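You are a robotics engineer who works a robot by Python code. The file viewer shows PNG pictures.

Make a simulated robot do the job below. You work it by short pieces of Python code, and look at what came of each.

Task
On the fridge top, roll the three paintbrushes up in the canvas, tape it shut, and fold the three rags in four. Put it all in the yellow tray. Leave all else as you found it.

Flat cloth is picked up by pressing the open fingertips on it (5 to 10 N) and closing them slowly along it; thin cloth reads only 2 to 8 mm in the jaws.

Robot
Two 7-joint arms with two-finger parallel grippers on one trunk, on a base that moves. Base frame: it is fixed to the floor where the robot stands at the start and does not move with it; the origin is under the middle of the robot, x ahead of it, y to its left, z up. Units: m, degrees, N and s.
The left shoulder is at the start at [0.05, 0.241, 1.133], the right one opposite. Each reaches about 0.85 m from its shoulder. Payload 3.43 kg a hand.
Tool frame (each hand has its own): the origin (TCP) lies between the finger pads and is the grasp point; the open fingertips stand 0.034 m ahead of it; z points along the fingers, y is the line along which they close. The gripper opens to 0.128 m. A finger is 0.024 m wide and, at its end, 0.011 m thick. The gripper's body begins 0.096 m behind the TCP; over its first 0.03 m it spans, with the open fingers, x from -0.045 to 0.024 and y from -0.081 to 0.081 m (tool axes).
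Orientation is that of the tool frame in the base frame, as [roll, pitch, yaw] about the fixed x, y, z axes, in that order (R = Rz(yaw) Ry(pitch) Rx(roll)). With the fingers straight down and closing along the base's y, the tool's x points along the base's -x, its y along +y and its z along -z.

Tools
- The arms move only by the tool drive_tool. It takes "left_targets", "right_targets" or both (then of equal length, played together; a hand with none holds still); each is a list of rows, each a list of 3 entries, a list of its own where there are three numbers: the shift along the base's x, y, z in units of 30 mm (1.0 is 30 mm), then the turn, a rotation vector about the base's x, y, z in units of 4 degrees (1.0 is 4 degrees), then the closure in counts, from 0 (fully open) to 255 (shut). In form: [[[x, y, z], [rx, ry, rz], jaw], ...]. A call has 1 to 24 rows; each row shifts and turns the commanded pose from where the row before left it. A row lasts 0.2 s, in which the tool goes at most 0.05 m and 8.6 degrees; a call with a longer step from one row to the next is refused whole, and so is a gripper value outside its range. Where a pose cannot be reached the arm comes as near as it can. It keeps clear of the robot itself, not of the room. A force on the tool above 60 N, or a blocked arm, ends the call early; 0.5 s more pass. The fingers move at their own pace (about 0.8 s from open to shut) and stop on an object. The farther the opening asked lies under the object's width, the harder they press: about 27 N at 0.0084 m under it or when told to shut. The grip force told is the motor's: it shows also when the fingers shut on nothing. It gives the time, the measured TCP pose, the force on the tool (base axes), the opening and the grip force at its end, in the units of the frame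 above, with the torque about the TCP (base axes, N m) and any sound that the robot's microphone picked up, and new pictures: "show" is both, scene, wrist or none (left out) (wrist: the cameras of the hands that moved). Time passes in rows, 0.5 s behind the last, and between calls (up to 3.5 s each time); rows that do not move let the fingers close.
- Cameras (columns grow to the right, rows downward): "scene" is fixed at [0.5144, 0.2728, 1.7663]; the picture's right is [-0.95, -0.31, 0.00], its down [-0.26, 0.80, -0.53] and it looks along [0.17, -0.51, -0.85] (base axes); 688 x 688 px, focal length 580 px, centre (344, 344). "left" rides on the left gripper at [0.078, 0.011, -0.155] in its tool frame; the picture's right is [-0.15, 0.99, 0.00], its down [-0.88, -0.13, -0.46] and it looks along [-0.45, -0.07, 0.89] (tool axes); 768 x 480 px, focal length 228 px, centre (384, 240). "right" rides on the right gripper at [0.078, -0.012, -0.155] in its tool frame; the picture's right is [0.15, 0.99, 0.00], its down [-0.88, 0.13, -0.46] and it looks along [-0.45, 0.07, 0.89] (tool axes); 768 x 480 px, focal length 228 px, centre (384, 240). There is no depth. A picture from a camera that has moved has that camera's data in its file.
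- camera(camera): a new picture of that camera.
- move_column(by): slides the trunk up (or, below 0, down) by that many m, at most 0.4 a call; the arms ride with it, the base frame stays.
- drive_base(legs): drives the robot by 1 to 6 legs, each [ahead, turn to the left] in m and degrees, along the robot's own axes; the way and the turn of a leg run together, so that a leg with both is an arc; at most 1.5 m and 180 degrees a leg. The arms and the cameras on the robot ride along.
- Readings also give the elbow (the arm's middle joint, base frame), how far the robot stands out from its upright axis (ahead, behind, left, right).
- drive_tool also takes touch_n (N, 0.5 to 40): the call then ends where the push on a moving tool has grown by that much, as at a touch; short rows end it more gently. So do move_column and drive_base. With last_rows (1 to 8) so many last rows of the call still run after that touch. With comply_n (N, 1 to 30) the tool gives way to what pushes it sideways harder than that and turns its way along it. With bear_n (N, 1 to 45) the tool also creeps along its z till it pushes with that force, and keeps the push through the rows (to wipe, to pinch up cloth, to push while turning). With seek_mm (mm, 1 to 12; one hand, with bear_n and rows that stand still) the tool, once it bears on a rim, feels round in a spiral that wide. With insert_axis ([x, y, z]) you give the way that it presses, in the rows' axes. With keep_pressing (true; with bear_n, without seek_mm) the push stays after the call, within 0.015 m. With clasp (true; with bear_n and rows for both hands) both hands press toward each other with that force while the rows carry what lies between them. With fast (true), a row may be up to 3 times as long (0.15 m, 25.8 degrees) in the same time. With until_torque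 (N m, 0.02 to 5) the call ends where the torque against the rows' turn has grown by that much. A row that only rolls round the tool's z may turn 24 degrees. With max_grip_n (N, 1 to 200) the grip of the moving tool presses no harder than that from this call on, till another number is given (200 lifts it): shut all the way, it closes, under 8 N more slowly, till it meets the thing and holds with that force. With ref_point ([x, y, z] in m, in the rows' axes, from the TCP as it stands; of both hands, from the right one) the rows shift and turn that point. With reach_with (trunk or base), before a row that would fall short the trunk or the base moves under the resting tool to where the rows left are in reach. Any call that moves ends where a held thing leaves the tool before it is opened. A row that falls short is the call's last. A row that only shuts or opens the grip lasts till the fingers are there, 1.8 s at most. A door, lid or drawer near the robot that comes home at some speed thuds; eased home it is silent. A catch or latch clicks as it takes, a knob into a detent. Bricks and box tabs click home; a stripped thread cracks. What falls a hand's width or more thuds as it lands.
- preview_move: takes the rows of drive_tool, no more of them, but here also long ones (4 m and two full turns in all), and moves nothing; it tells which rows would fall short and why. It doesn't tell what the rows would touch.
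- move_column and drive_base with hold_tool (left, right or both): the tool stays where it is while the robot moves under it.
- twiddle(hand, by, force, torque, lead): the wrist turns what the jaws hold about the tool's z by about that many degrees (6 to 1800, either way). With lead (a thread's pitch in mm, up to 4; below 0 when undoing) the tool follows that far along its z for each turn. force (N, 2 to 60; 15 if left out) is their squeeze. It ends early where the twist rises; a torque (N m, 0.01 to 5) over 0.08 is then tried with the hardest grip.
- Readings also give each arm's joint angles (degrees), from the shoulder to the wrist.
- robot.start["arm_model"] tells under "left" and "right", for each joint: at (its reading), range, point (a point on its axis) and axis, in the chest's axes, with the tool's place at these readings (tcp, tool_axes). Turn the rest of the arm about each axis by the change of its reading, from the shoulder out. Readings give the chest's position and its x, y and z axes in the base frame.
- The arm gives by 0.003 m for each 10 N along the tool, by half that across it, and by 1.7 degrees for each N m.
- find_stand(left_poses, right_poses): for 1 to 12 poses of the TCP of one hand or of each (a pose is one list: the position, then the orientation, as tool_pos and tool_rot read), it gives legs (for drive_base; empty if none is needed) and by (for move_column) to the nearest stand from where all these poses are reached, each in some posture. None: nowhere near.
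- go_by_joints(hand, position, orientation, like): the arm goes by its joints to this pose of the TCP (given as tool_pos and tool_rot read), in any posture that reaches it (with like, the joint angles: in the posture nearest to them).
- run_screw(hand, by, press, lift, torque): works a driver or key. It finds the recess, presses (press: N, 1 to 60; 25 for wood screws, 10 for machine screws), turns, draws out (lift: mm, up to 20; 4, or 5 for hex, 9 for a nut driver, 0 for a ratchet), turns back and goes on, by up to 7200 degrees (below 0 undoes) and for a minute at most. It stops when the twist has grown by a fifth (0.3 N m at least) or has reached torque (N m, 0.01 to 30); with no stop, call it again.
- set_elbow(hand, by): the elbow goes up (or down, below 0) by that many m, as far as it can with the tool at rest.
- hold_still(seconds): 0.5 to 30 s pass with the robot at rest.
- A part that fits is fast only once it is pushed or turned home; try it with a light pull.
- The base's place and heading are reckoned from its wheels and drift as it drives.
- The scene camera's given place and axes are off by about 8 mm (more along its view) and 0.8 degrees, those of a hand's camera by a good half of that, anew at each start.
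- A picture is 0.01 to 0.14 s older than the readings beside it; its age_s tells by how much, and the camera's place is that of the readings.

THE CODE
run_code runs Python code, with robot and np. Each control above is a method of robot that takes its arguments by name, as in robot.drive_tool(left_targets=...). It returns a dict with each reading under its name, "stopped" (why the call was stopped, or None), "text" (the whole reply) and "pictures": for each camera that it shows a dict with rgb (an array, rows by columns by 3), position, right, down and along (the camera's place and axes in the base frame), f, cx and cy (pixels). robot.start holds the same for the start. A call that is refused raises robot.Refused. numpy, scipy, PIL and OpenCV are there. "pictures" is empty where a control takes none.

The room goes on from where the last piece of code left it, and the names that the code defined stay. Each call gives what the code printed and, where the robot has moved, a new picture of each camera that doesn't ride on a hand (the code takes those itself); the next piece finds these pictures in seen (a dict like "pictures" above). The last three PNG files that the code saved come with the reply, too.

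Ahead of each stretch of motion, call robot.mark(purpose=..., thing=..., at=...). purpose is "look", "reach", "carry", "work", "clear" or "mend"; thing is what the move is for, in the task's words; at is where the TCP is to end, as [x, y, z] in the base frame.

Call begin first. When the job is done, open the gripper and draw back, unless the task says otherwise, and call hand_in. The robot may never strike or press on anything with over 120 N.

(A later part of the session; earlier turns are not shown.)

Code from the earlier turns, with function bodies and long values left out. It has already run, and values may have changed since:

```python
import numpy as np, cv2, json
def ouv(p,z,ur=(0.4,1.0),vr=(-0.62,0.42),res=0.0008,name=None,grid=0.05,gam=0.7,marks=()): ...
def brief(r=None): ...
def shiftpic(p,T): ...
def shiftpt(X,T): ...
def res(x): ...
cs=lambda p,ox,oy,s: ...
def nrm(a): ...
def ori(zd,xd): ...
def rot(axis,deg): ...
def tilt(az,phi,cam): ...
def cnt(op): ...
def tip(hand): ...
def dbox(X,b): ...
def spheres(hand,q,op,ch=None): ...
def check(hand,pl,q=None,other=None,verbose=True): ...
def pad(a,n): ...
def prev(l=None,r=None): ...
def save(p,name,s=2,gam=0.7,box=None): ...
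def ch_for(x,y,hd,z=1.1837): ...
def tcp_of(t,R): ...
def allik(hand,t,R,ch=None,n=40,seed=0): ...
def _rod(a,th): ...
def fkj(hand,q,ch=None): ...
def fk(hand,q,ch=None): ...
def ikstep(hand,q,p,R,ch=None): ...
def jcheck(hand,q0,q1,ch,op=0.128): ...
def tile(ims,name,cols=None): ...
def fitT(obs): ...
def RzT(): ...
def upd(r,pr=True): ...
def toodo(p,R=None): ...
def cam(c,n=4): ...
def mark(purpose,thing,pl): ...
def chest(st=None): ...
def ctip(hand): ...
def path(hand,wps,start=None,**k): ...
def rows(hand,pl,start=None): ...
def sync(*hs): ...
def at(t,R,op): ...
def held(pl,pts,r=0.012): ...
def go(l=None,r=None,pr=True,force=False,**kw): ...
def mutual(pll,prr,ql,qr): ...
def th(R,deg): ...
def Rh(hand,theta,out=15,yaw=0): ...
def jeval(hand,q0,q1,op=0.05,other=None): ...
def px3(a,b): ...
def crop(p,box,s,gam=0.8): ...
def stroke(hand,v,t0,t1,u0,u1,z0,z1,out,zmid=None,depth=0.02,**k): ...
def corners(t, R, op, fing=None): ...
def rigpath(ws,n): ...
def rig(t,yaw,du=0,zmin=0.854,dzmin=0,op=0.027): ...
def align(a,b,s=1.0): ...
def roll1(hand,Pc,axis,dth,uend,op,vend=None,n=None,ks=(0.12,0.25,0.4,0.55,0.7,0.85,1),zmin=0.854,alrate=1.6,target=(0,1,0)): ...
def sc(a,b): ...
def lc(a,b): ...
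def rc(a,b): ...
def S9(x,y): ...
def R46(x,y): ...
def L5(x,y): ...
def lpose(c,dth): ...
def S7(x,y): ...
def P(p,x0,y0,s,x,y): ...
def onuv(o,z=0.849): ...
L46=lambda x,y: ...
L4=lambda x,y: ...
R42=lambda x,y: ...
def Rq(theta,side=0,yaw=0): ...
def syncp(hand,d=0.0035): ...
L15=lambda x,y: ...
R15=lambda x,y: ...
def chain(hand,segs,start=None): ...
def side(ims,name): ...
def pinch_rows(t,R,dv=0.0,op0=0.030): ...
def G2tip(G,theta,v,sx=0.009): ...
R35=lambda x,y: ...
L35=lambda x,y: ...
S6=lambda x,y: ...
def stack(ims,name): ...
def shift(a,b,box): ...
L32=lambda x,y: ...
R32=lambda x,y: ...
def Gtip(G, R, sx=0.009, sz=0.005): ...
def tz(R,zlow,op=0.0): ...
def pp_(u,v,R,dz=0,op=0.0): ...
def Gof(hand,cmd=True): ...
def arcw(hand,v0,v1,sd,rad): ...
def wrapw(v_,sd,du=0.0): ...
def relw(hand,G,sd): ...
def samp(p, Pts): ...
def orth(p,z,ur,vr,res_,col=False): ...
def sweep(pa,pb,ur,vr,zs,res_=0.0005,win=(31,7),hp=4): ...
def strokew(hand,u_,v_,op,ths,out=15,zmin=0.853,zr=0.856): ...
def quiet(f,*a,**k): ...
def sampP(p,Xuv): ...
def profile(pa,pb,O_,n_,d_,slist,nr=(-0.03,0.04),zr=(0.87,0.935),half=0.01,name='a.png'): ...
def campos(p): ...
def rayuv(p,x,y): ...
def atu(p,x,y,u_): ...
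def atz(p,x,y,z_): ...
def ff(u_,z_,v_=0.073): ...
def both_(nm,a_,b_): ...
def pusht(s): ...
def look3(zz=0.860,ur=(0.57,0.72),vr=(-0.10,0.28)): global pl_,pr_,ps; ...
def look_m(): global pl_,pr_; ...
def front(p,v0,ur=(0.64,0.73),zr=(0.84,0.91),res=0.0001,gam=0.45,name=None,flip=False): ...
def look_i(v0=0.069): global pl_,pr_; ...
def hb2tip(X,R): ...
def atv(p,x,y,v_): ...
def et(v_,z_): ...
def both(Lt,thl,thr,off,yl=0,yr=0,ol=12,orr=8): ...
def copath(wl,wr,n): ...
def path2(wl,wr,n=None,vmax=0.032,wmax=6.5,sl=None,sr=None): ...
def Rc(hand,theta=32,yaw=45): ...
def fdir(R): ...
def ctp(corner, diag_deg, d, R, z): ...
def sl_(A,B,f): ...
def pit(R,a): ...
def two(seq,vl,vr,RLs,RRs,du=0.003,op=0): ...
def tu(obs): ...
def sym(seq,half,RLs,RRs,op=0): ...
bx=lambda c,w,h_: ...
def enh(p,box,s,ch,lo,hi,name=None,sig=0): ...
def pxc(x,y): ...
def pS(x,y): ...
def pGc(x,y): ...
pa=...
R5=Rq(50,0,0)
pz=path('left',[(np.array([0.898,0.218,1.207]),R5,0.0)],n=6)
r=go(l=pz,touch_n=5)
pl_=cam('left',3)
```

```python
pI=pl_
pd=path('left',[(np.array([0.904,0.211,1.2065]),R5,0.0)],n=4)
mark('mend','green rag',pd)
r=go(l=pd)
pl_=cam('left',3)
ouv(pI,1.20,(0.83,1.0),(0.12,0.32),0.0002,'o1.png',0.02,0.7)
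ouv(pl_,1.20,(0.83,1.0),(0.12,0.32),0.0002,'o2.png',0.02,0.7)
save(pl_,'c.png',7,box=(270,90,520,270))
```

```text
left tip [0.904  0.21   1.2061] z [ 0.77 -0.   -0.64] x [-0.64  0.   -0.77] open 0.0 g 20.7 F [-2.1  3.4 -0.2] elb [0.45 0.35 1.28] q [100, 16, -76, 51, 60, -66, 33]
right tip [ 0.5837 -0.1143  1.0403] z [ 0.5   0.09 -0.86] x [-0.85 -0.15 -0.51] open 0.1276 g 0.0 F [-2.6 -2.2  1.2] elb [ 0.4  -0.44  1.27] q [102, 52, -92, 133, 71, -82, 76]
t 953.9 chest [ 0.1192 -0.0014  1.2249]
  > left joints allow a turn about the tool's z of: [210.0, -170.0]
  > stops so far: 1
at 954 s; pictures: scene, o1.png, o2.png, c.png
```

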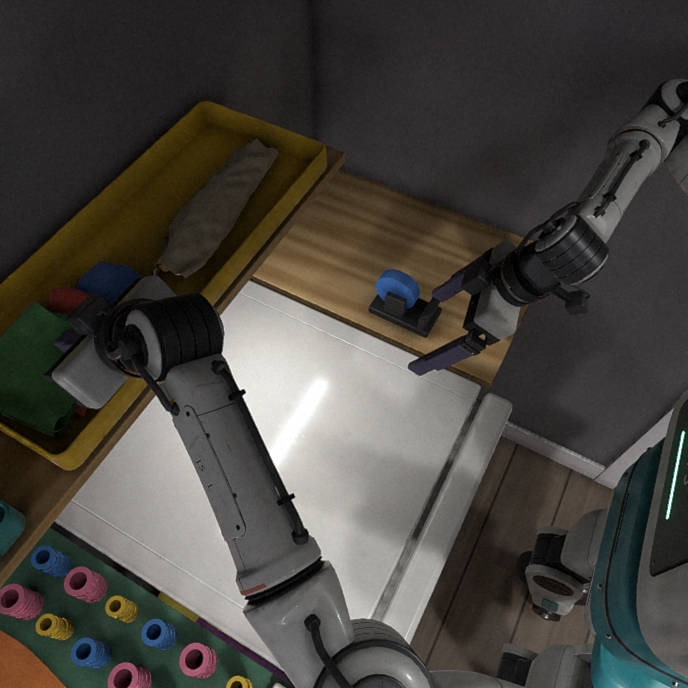

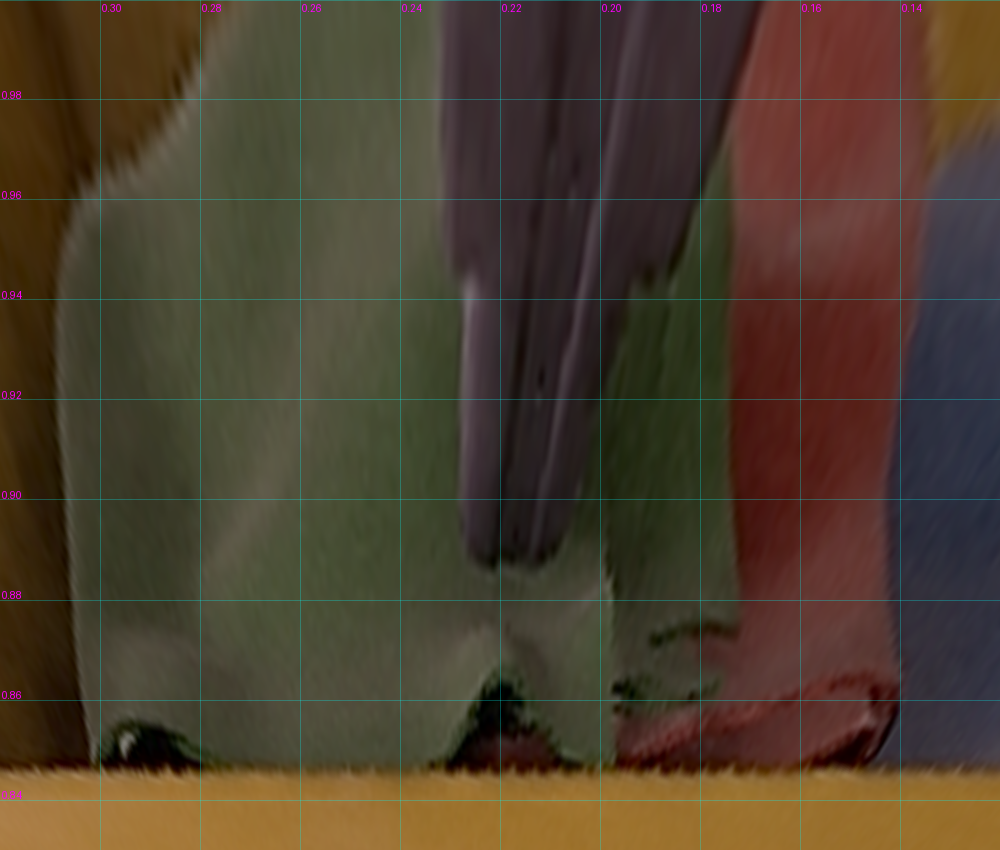

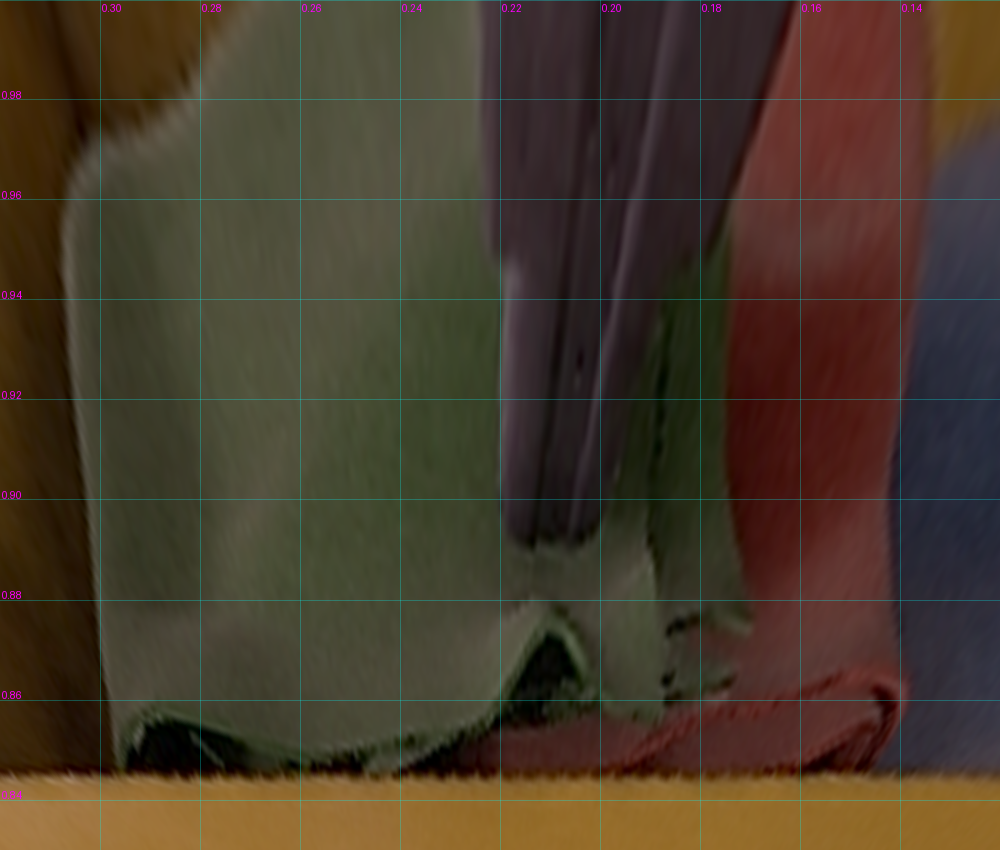

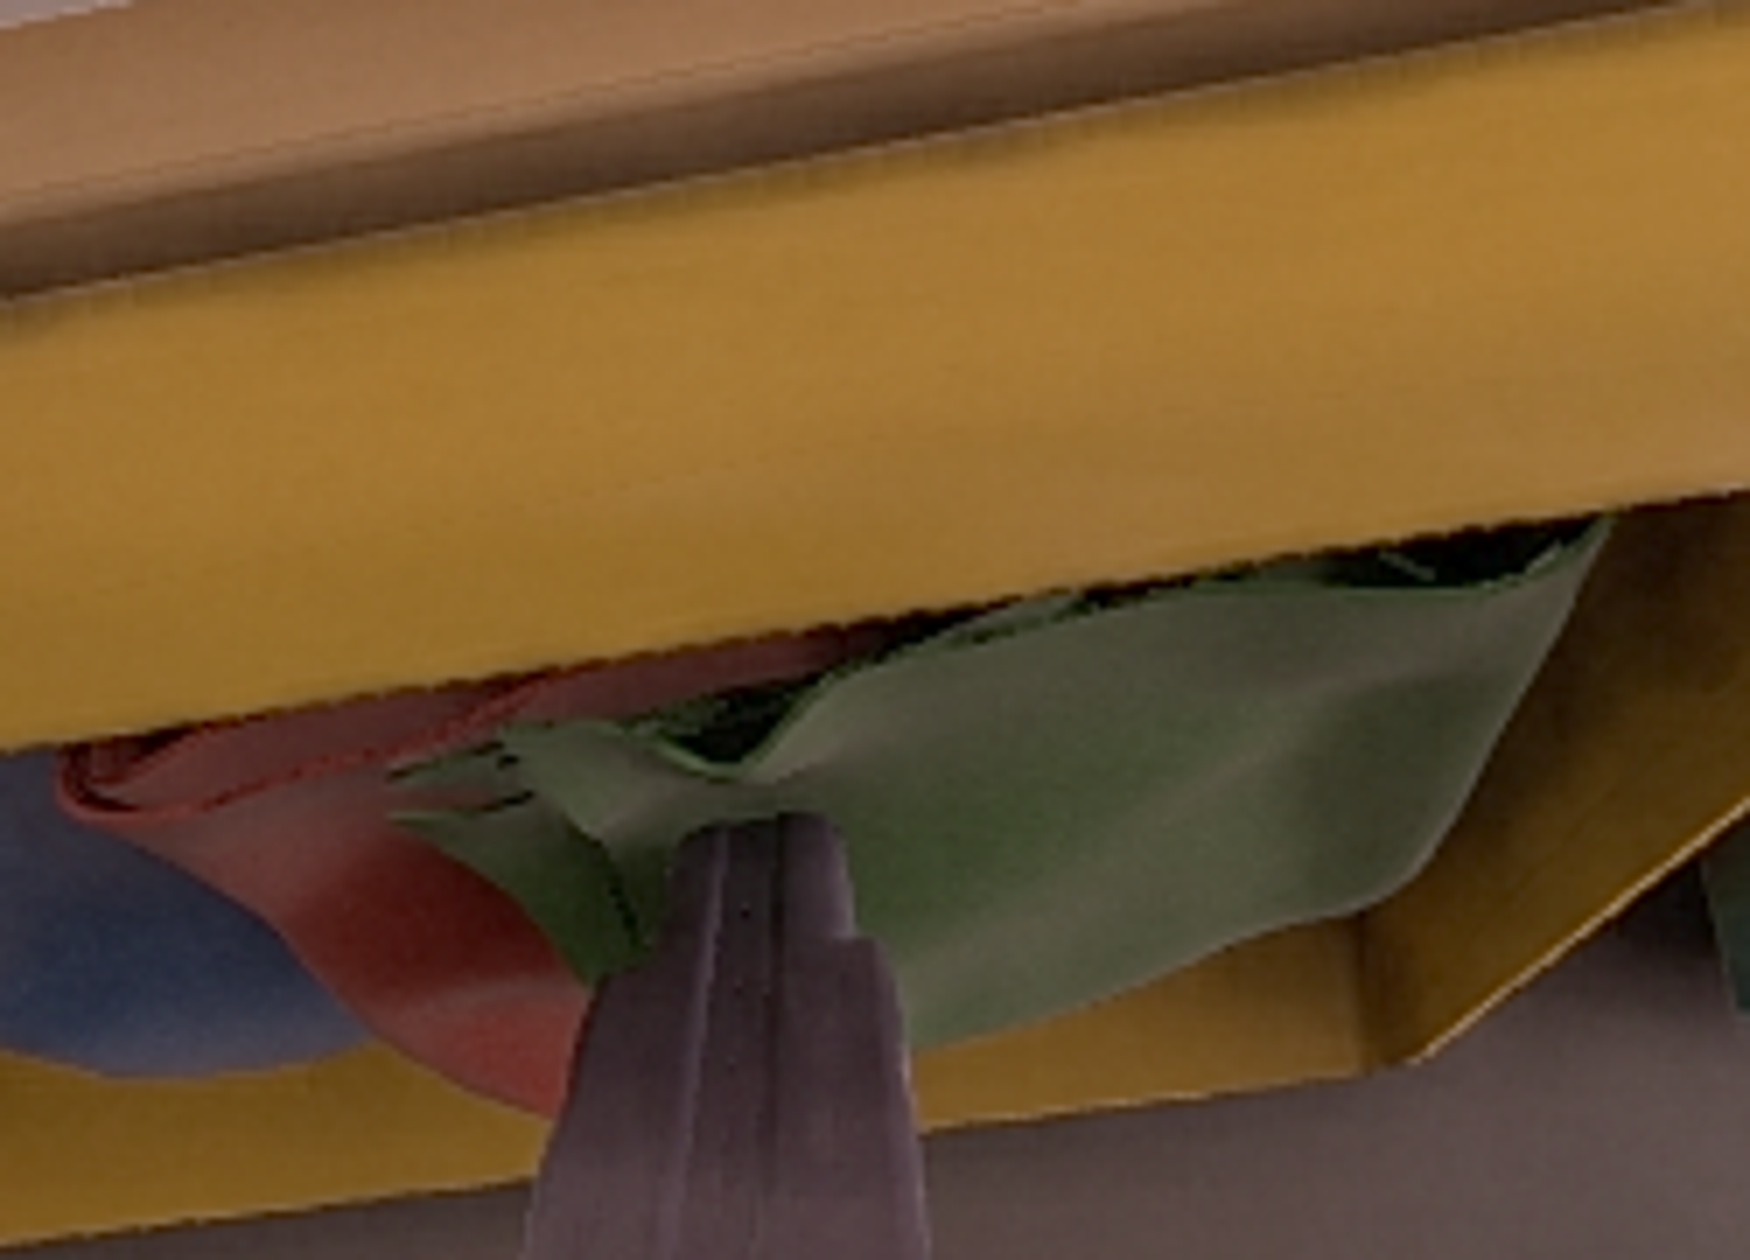

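```python
pd=path('left',[(np.array([0.9085,0.203,1.2065]),R5,0.0)],n=4)
mark('mend','green rag',pd)
r=go(l=pd,pr=False)
pu=path('left',[(np.array([0.9085,0.203,1.228]),R5,0.0),(np.array([0.885,0.21,1.265]),Rq(52,0,0),0.02)],vmax=0.012)
check('left',pu)
mark('clear','green rag',pu)
r=go(l=pu)
pJ=cam('left',3)
save(pJ,'c.png',7,box=(270,60,520,260))
ouv(pJ,1.20,(0.82,1.0),(0.12,0.32),0.0002,'o2.png',0.02,0.7)
```

```text
left 8 rows err 0.0002 q_end [105, 17, -74, 54, 61, -71, 34] elb [0.44 0.35 1.31] wrist [0.67 0.21 1.43]
   near: {'traywall': (0.037, 'fing', 0)}
left tip [0.8854 0.2092 1.2649] z [ 0.79 -0.   -0.61] x [-0.61  0.   -0.79] open 0.0208 g 0.1 F [-0.8  0.9 -1.1] elb [0.44 0.35 1.31] q [105, 17, -76, 54, 62, -70, 34]
right tip [ 0.5839 -0.1145  1.0403] z [ 0.5   0.09 -0.86] x [-0.85 -0.15 -0.51] open 0.1276 g 0.0 F [-2.5 -2.7  1.1] elb [ 0.4  -0.44  1.26] q [102, 52, -92, 133, 71, -82, 76]
t 957.5 chest [ 0.1193 -0.0015  1.2244]
  > left joints allow a turn about the tool's z of: [210.0, -170.0]
  > stops so far: 1
at 958 s; pictures: scene, c.png, o2.png
```

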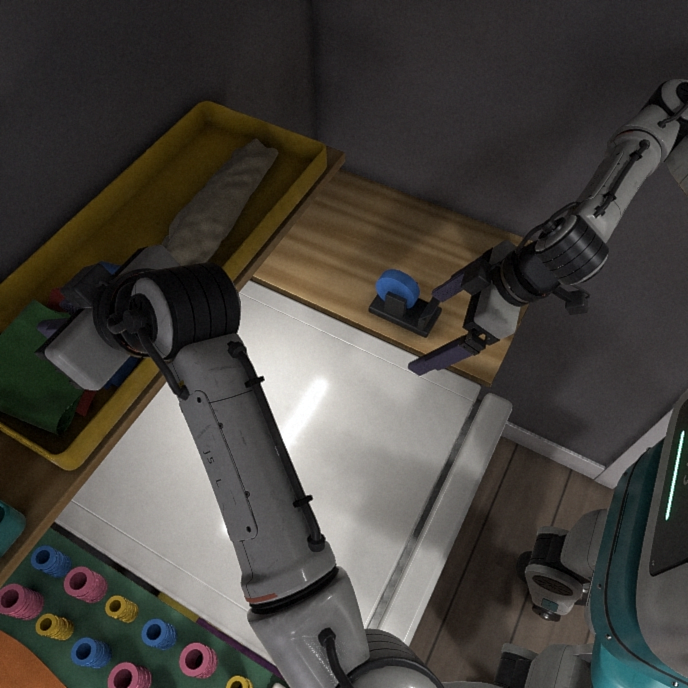

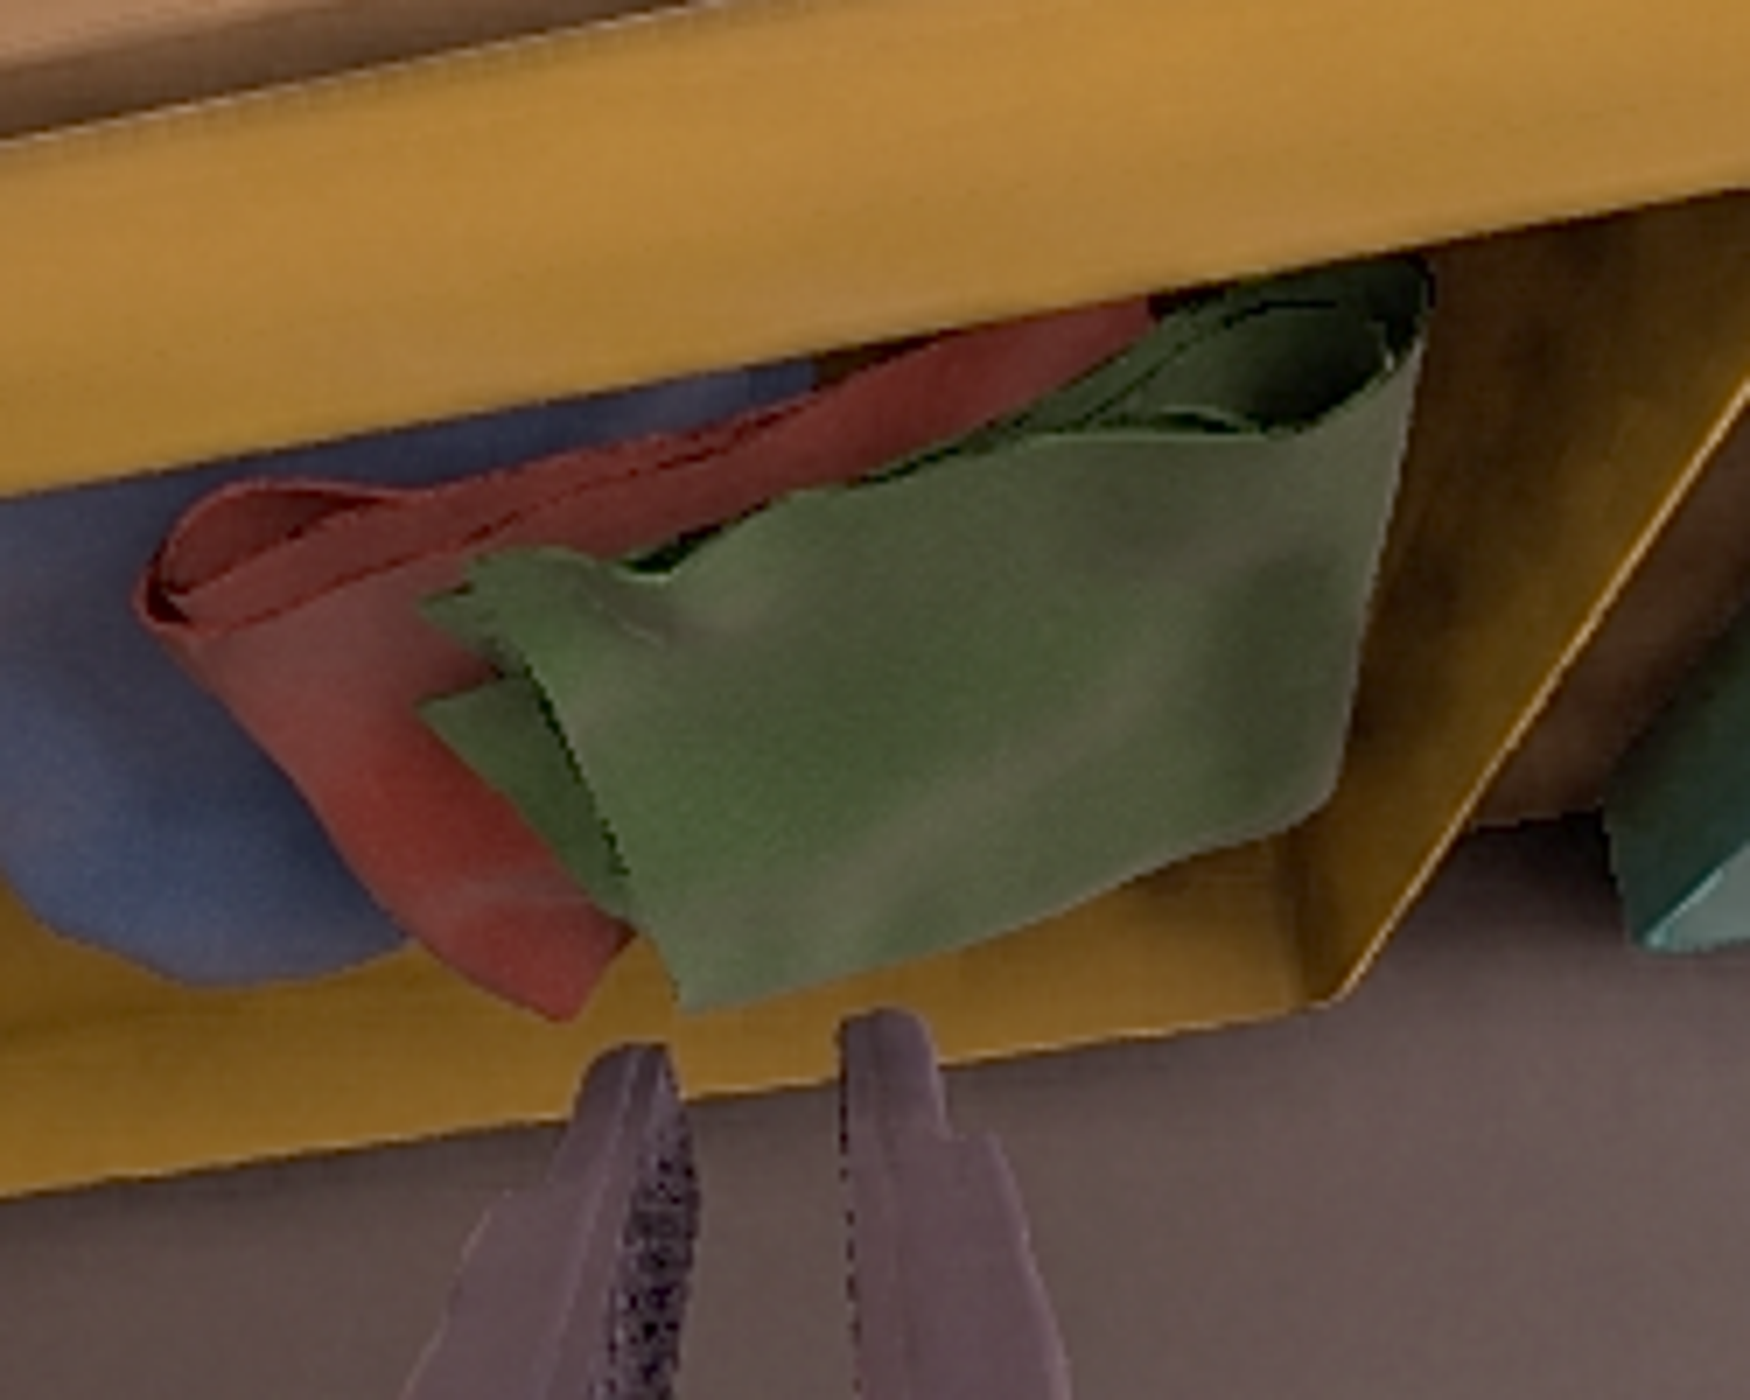

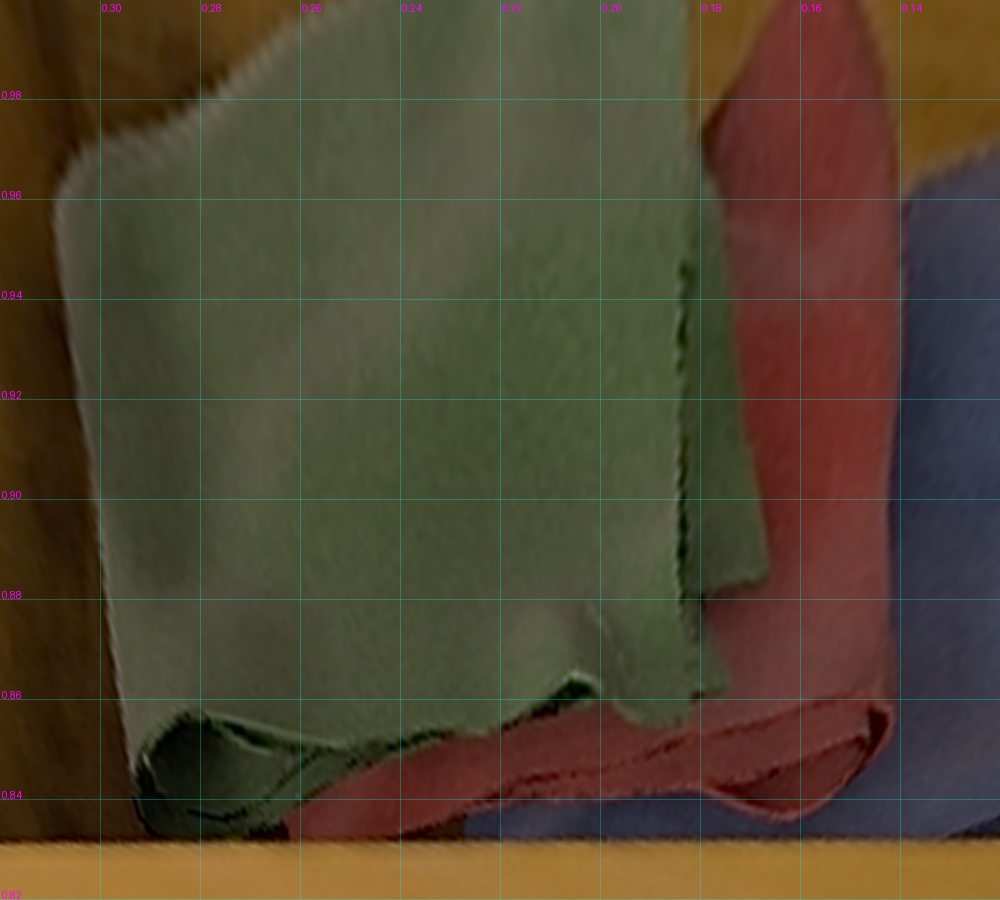

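```python
pl=path('left',[(np.array([0.82,0.222,1.28]),Rq(53,0,0),0.05),(np.array([0.745,0.235,1.25]),Rq(50,0,0),0.09),(np.array([0.68,0.245,1.15]),Rq(42,0,0),0.128)],n=11)
check('left',pl)
mark('clear','green rag',pl)
r=go(l=pl)
ps=cam('scene',8)
save(ps,'b.png',5,box=(0,90,350,480))
ouv(ps,1.205,(0.79,1.03),(-0.24,0.34),0.0004,'o.png',0.05,0.8)
from PIL import Image
a0=robot.start['pictures']['scene']['rgb'].astype(float); a1=np.asarray(ps['rgb']).astype(float)
a1=a1*(a0[:100,:250].mean()/a1[:100,:250].mean())
Image.fromarray(np.clip(0.5*a0+0.5*a1,0,255).astype(np.uint8)).resize((1376,1376)).save('ov.png')
```

```text
left 11 rows err 0.0002 q_end [99, 48, -76, 113, 67, -86, 60] elb [0.36 0.5  1.26] wrist [0.5  0.24 1.35]
   near: {}
left tip [0.6802 0.2441 1.1493] z [ 0.67 -0.   -0.74] x [-0.74  0.   -0.67] open 0.1279 g 0.0 F [-1.8  1.6  0.4] elb [0.36 0.49 1.26] q [98, 48, -76, 113, 66, -86, 60]
right tip [ 0.5839 -0.1144  1.0402] z [ 0.5   0.09 -0.86] x [-0.85 -0.15 -0.51] open 0.1276 g 0.0 F [-3.1 -3.2  1.7] elb [ 0.4  -0.44  1.26] q [102, 52, -92, 132, 71, -82, 76]
t 960.1 chest [ 0.1194 -0.0015  1.2238]
  > left joints allow a turn about the tool's z of: [230.0, -130.0]
  > stops so far: 1
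at 960 s; pictures: scene, b.png, o.png, ov.png
```

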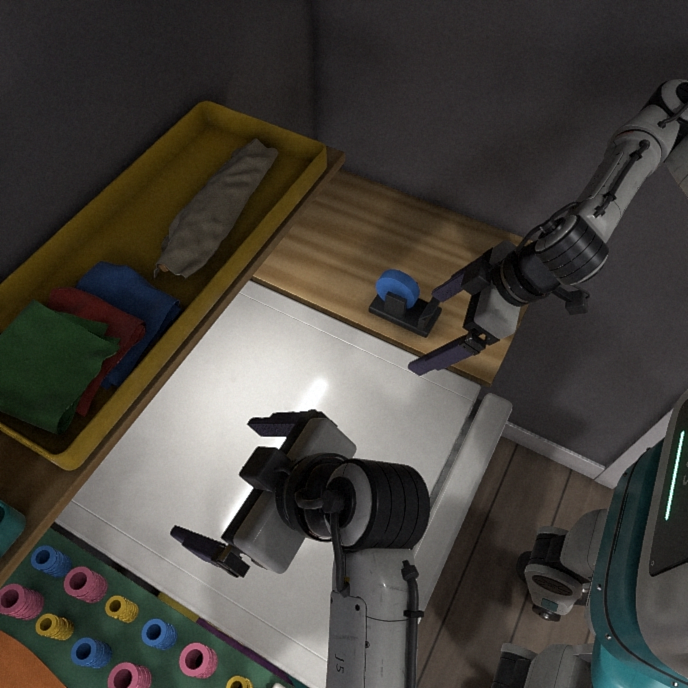

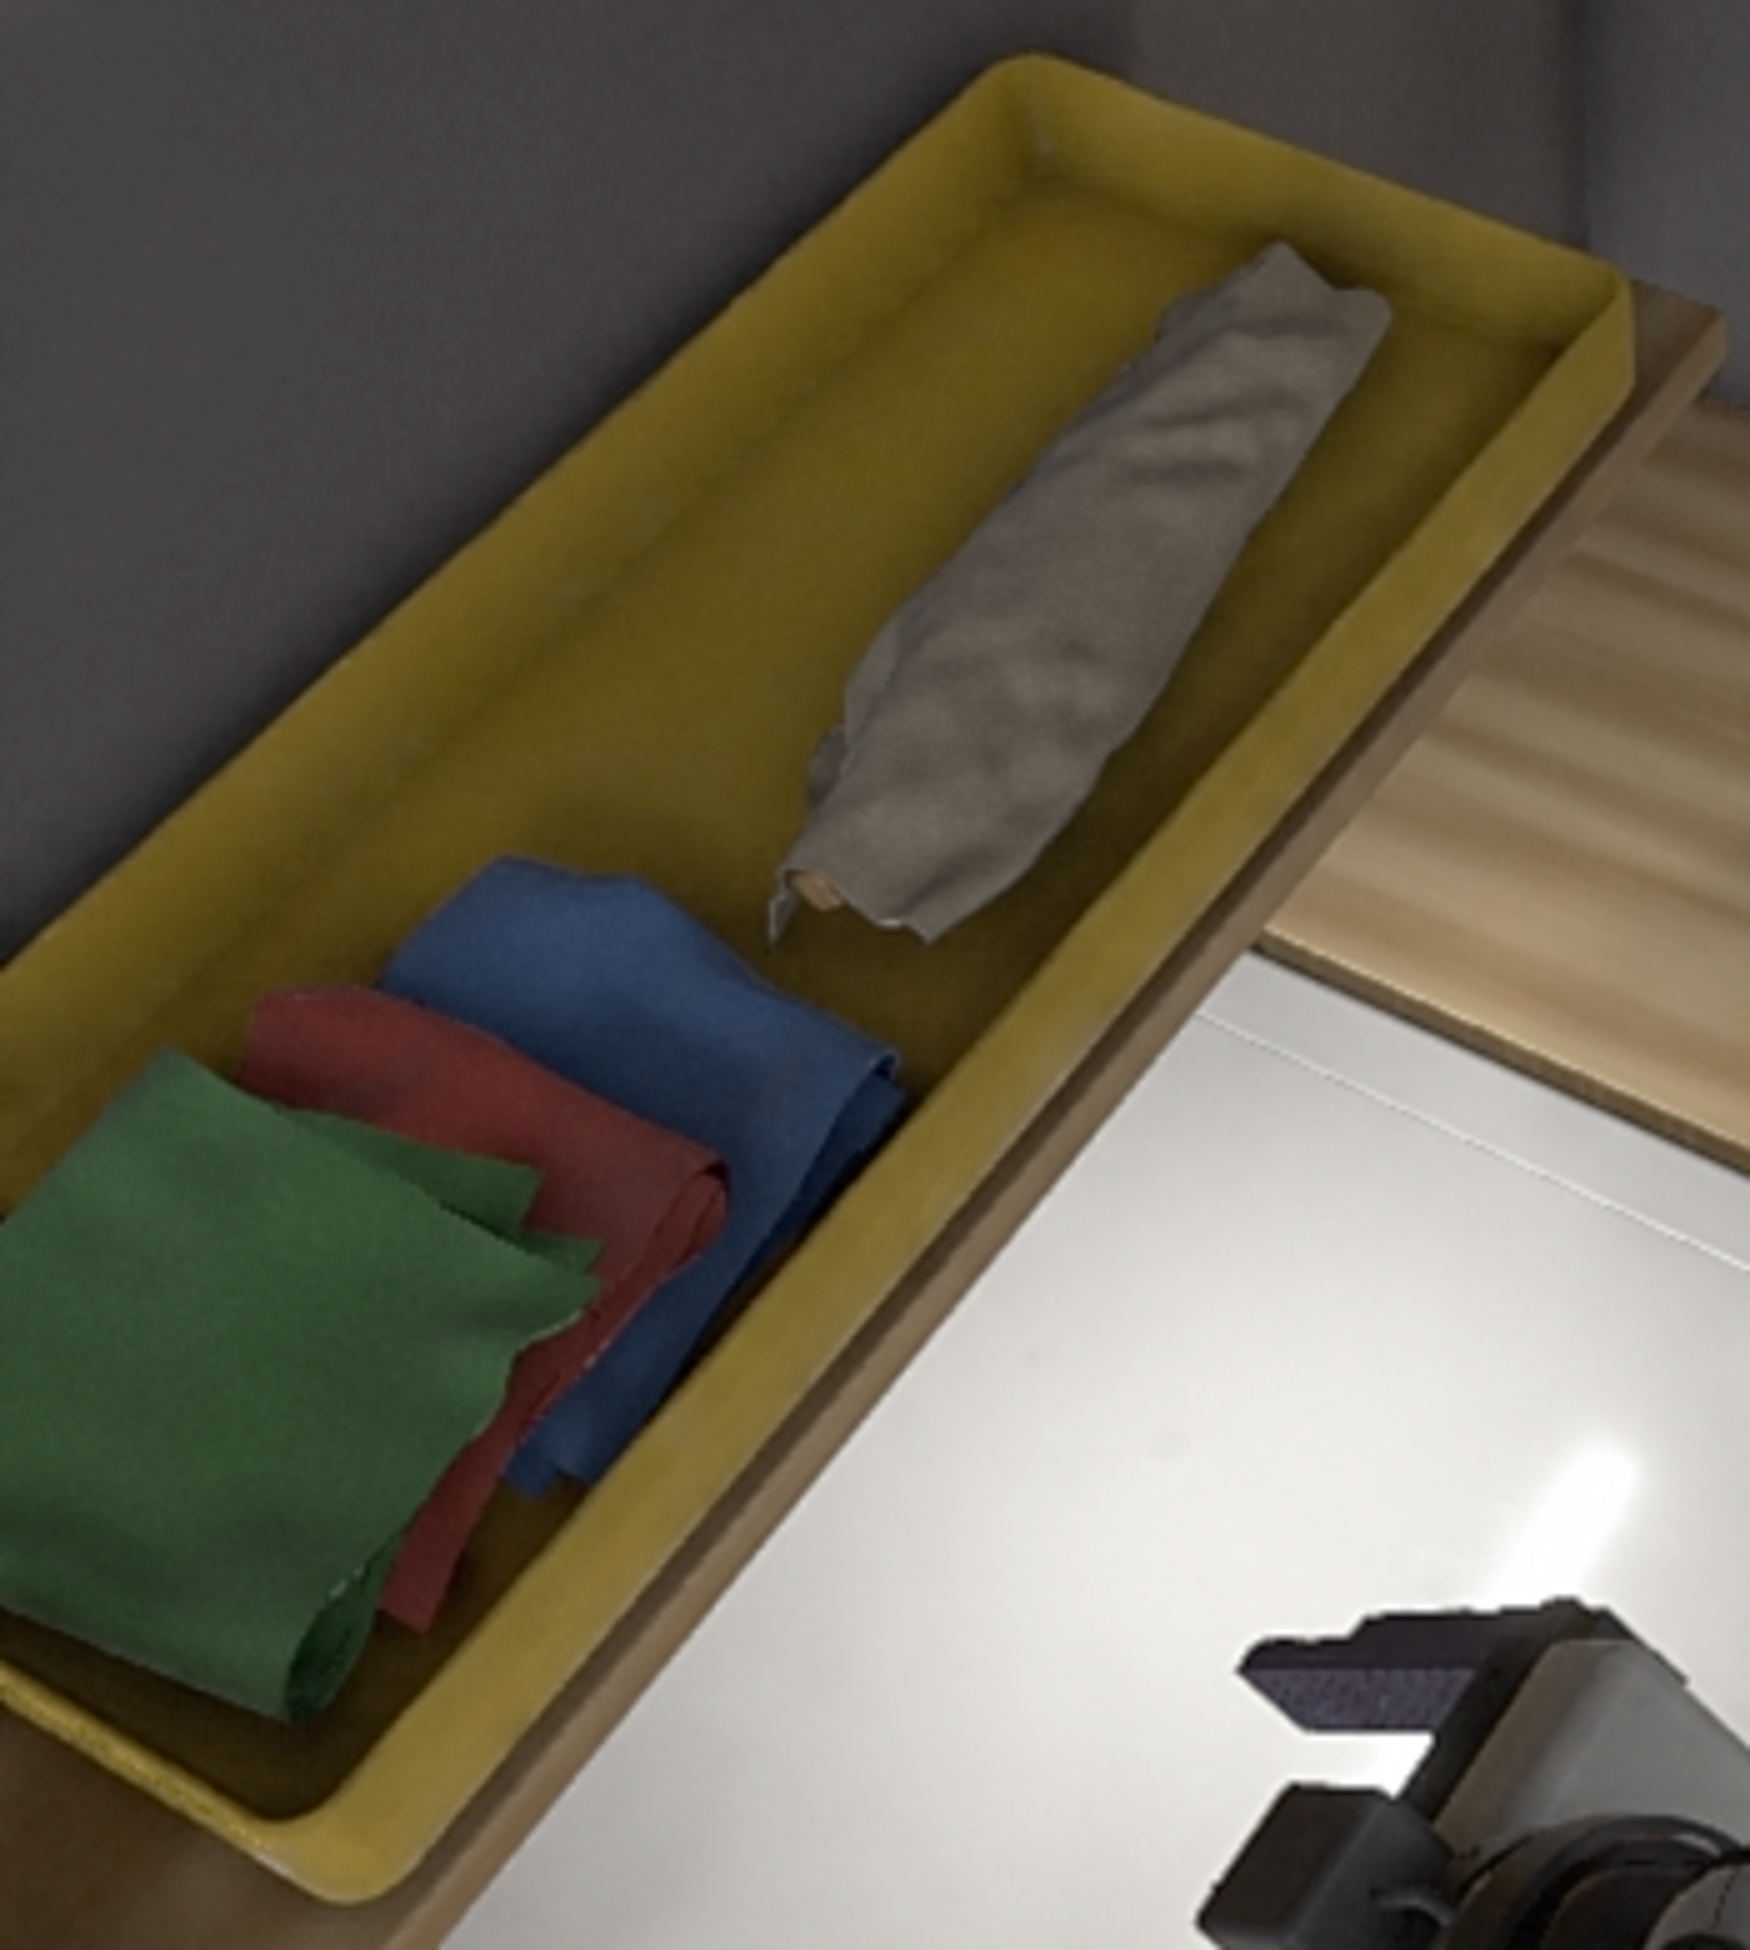

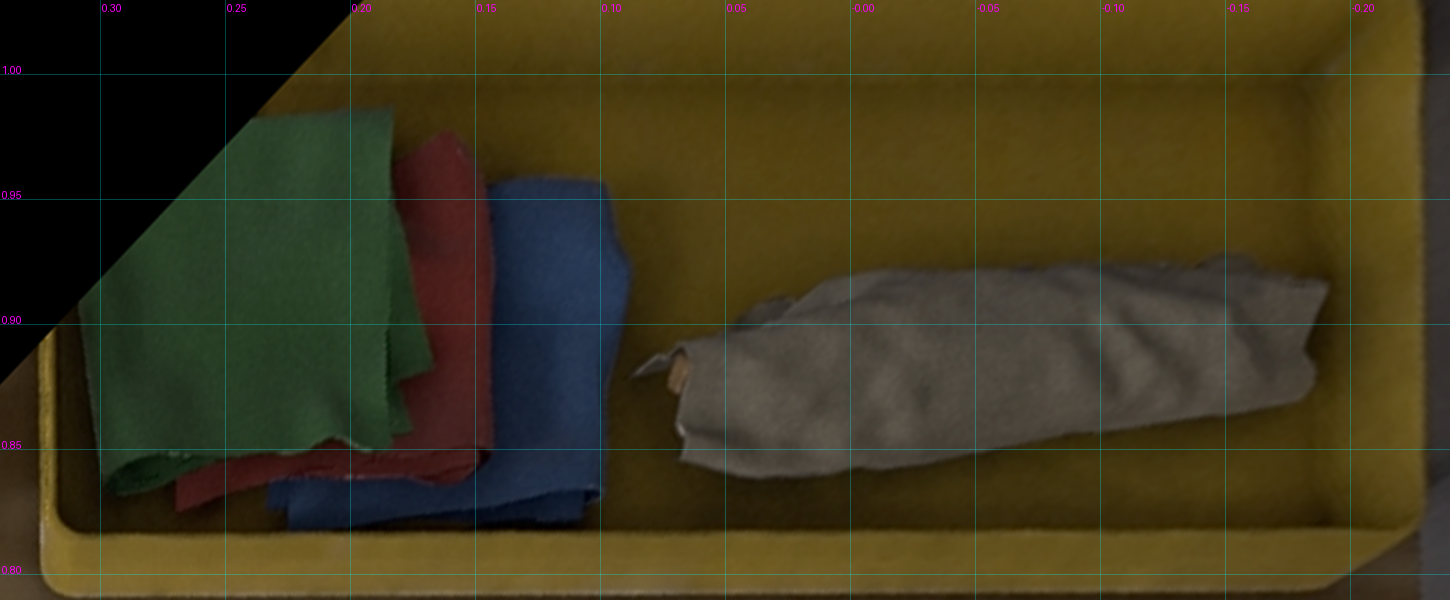

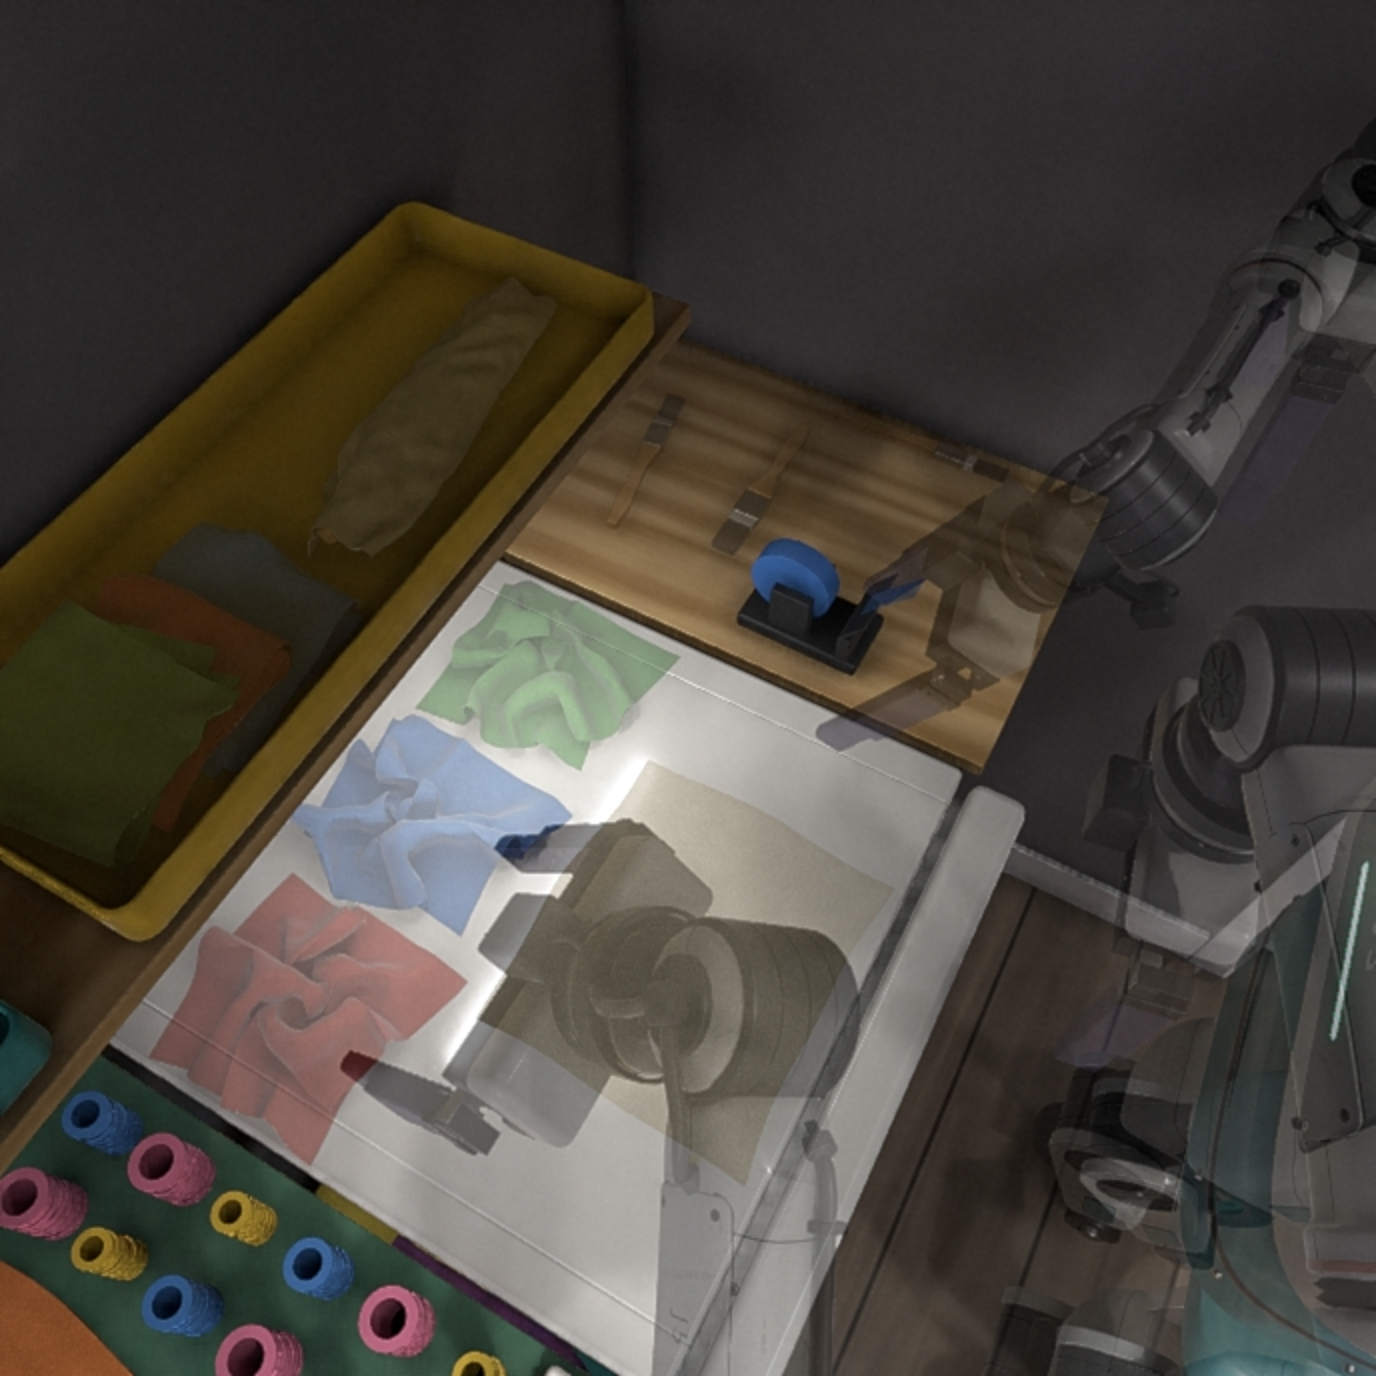

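```python
ps=cam('scene',24)
c=np.asarray(ps['rgb']).astype(float)[135:285,145:285]
c=np.clip(c*2.2,0,255).astype(np.uint8)
Image.fromarray(c).resize((1400,1500),Image.BICUBIC).save('z.png')
```

```text
at 960 s; pictures: z.png
```

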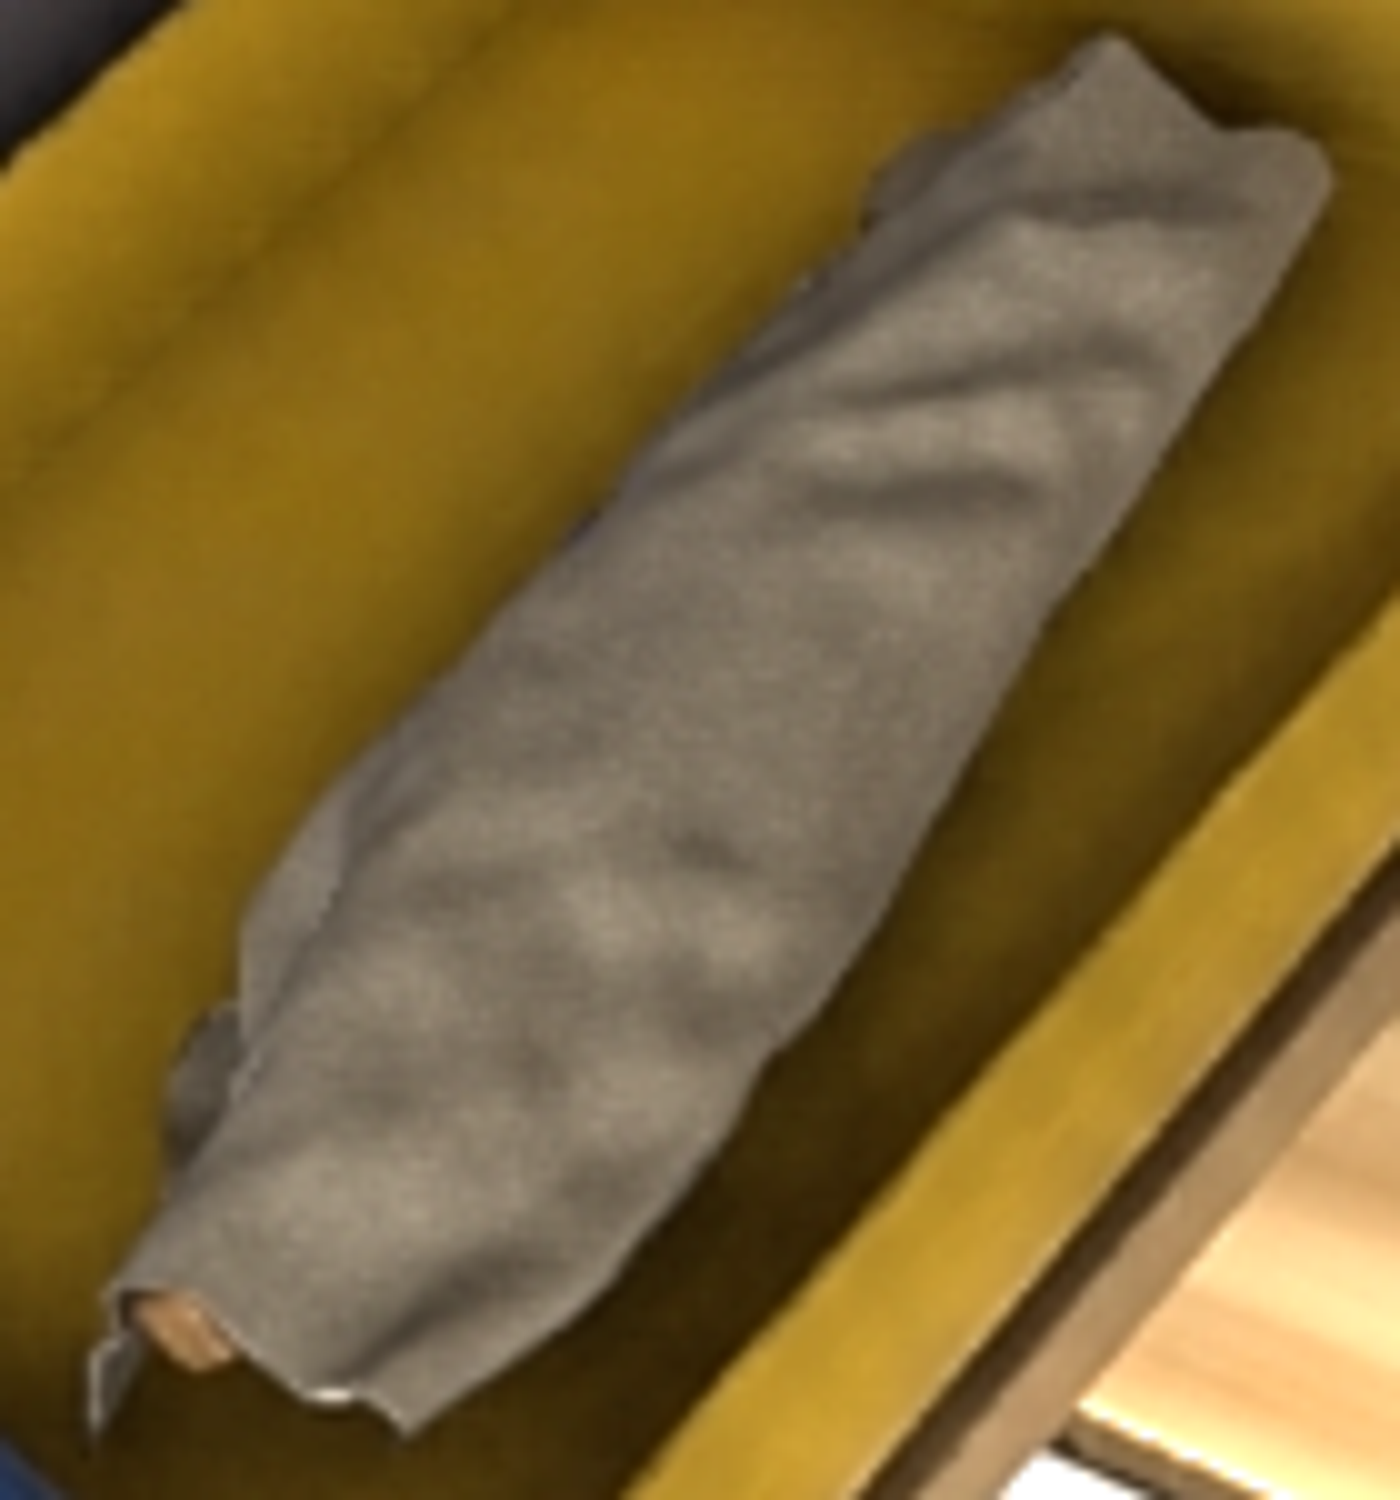

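Request:
hand_in()

```text
Handed in.
```

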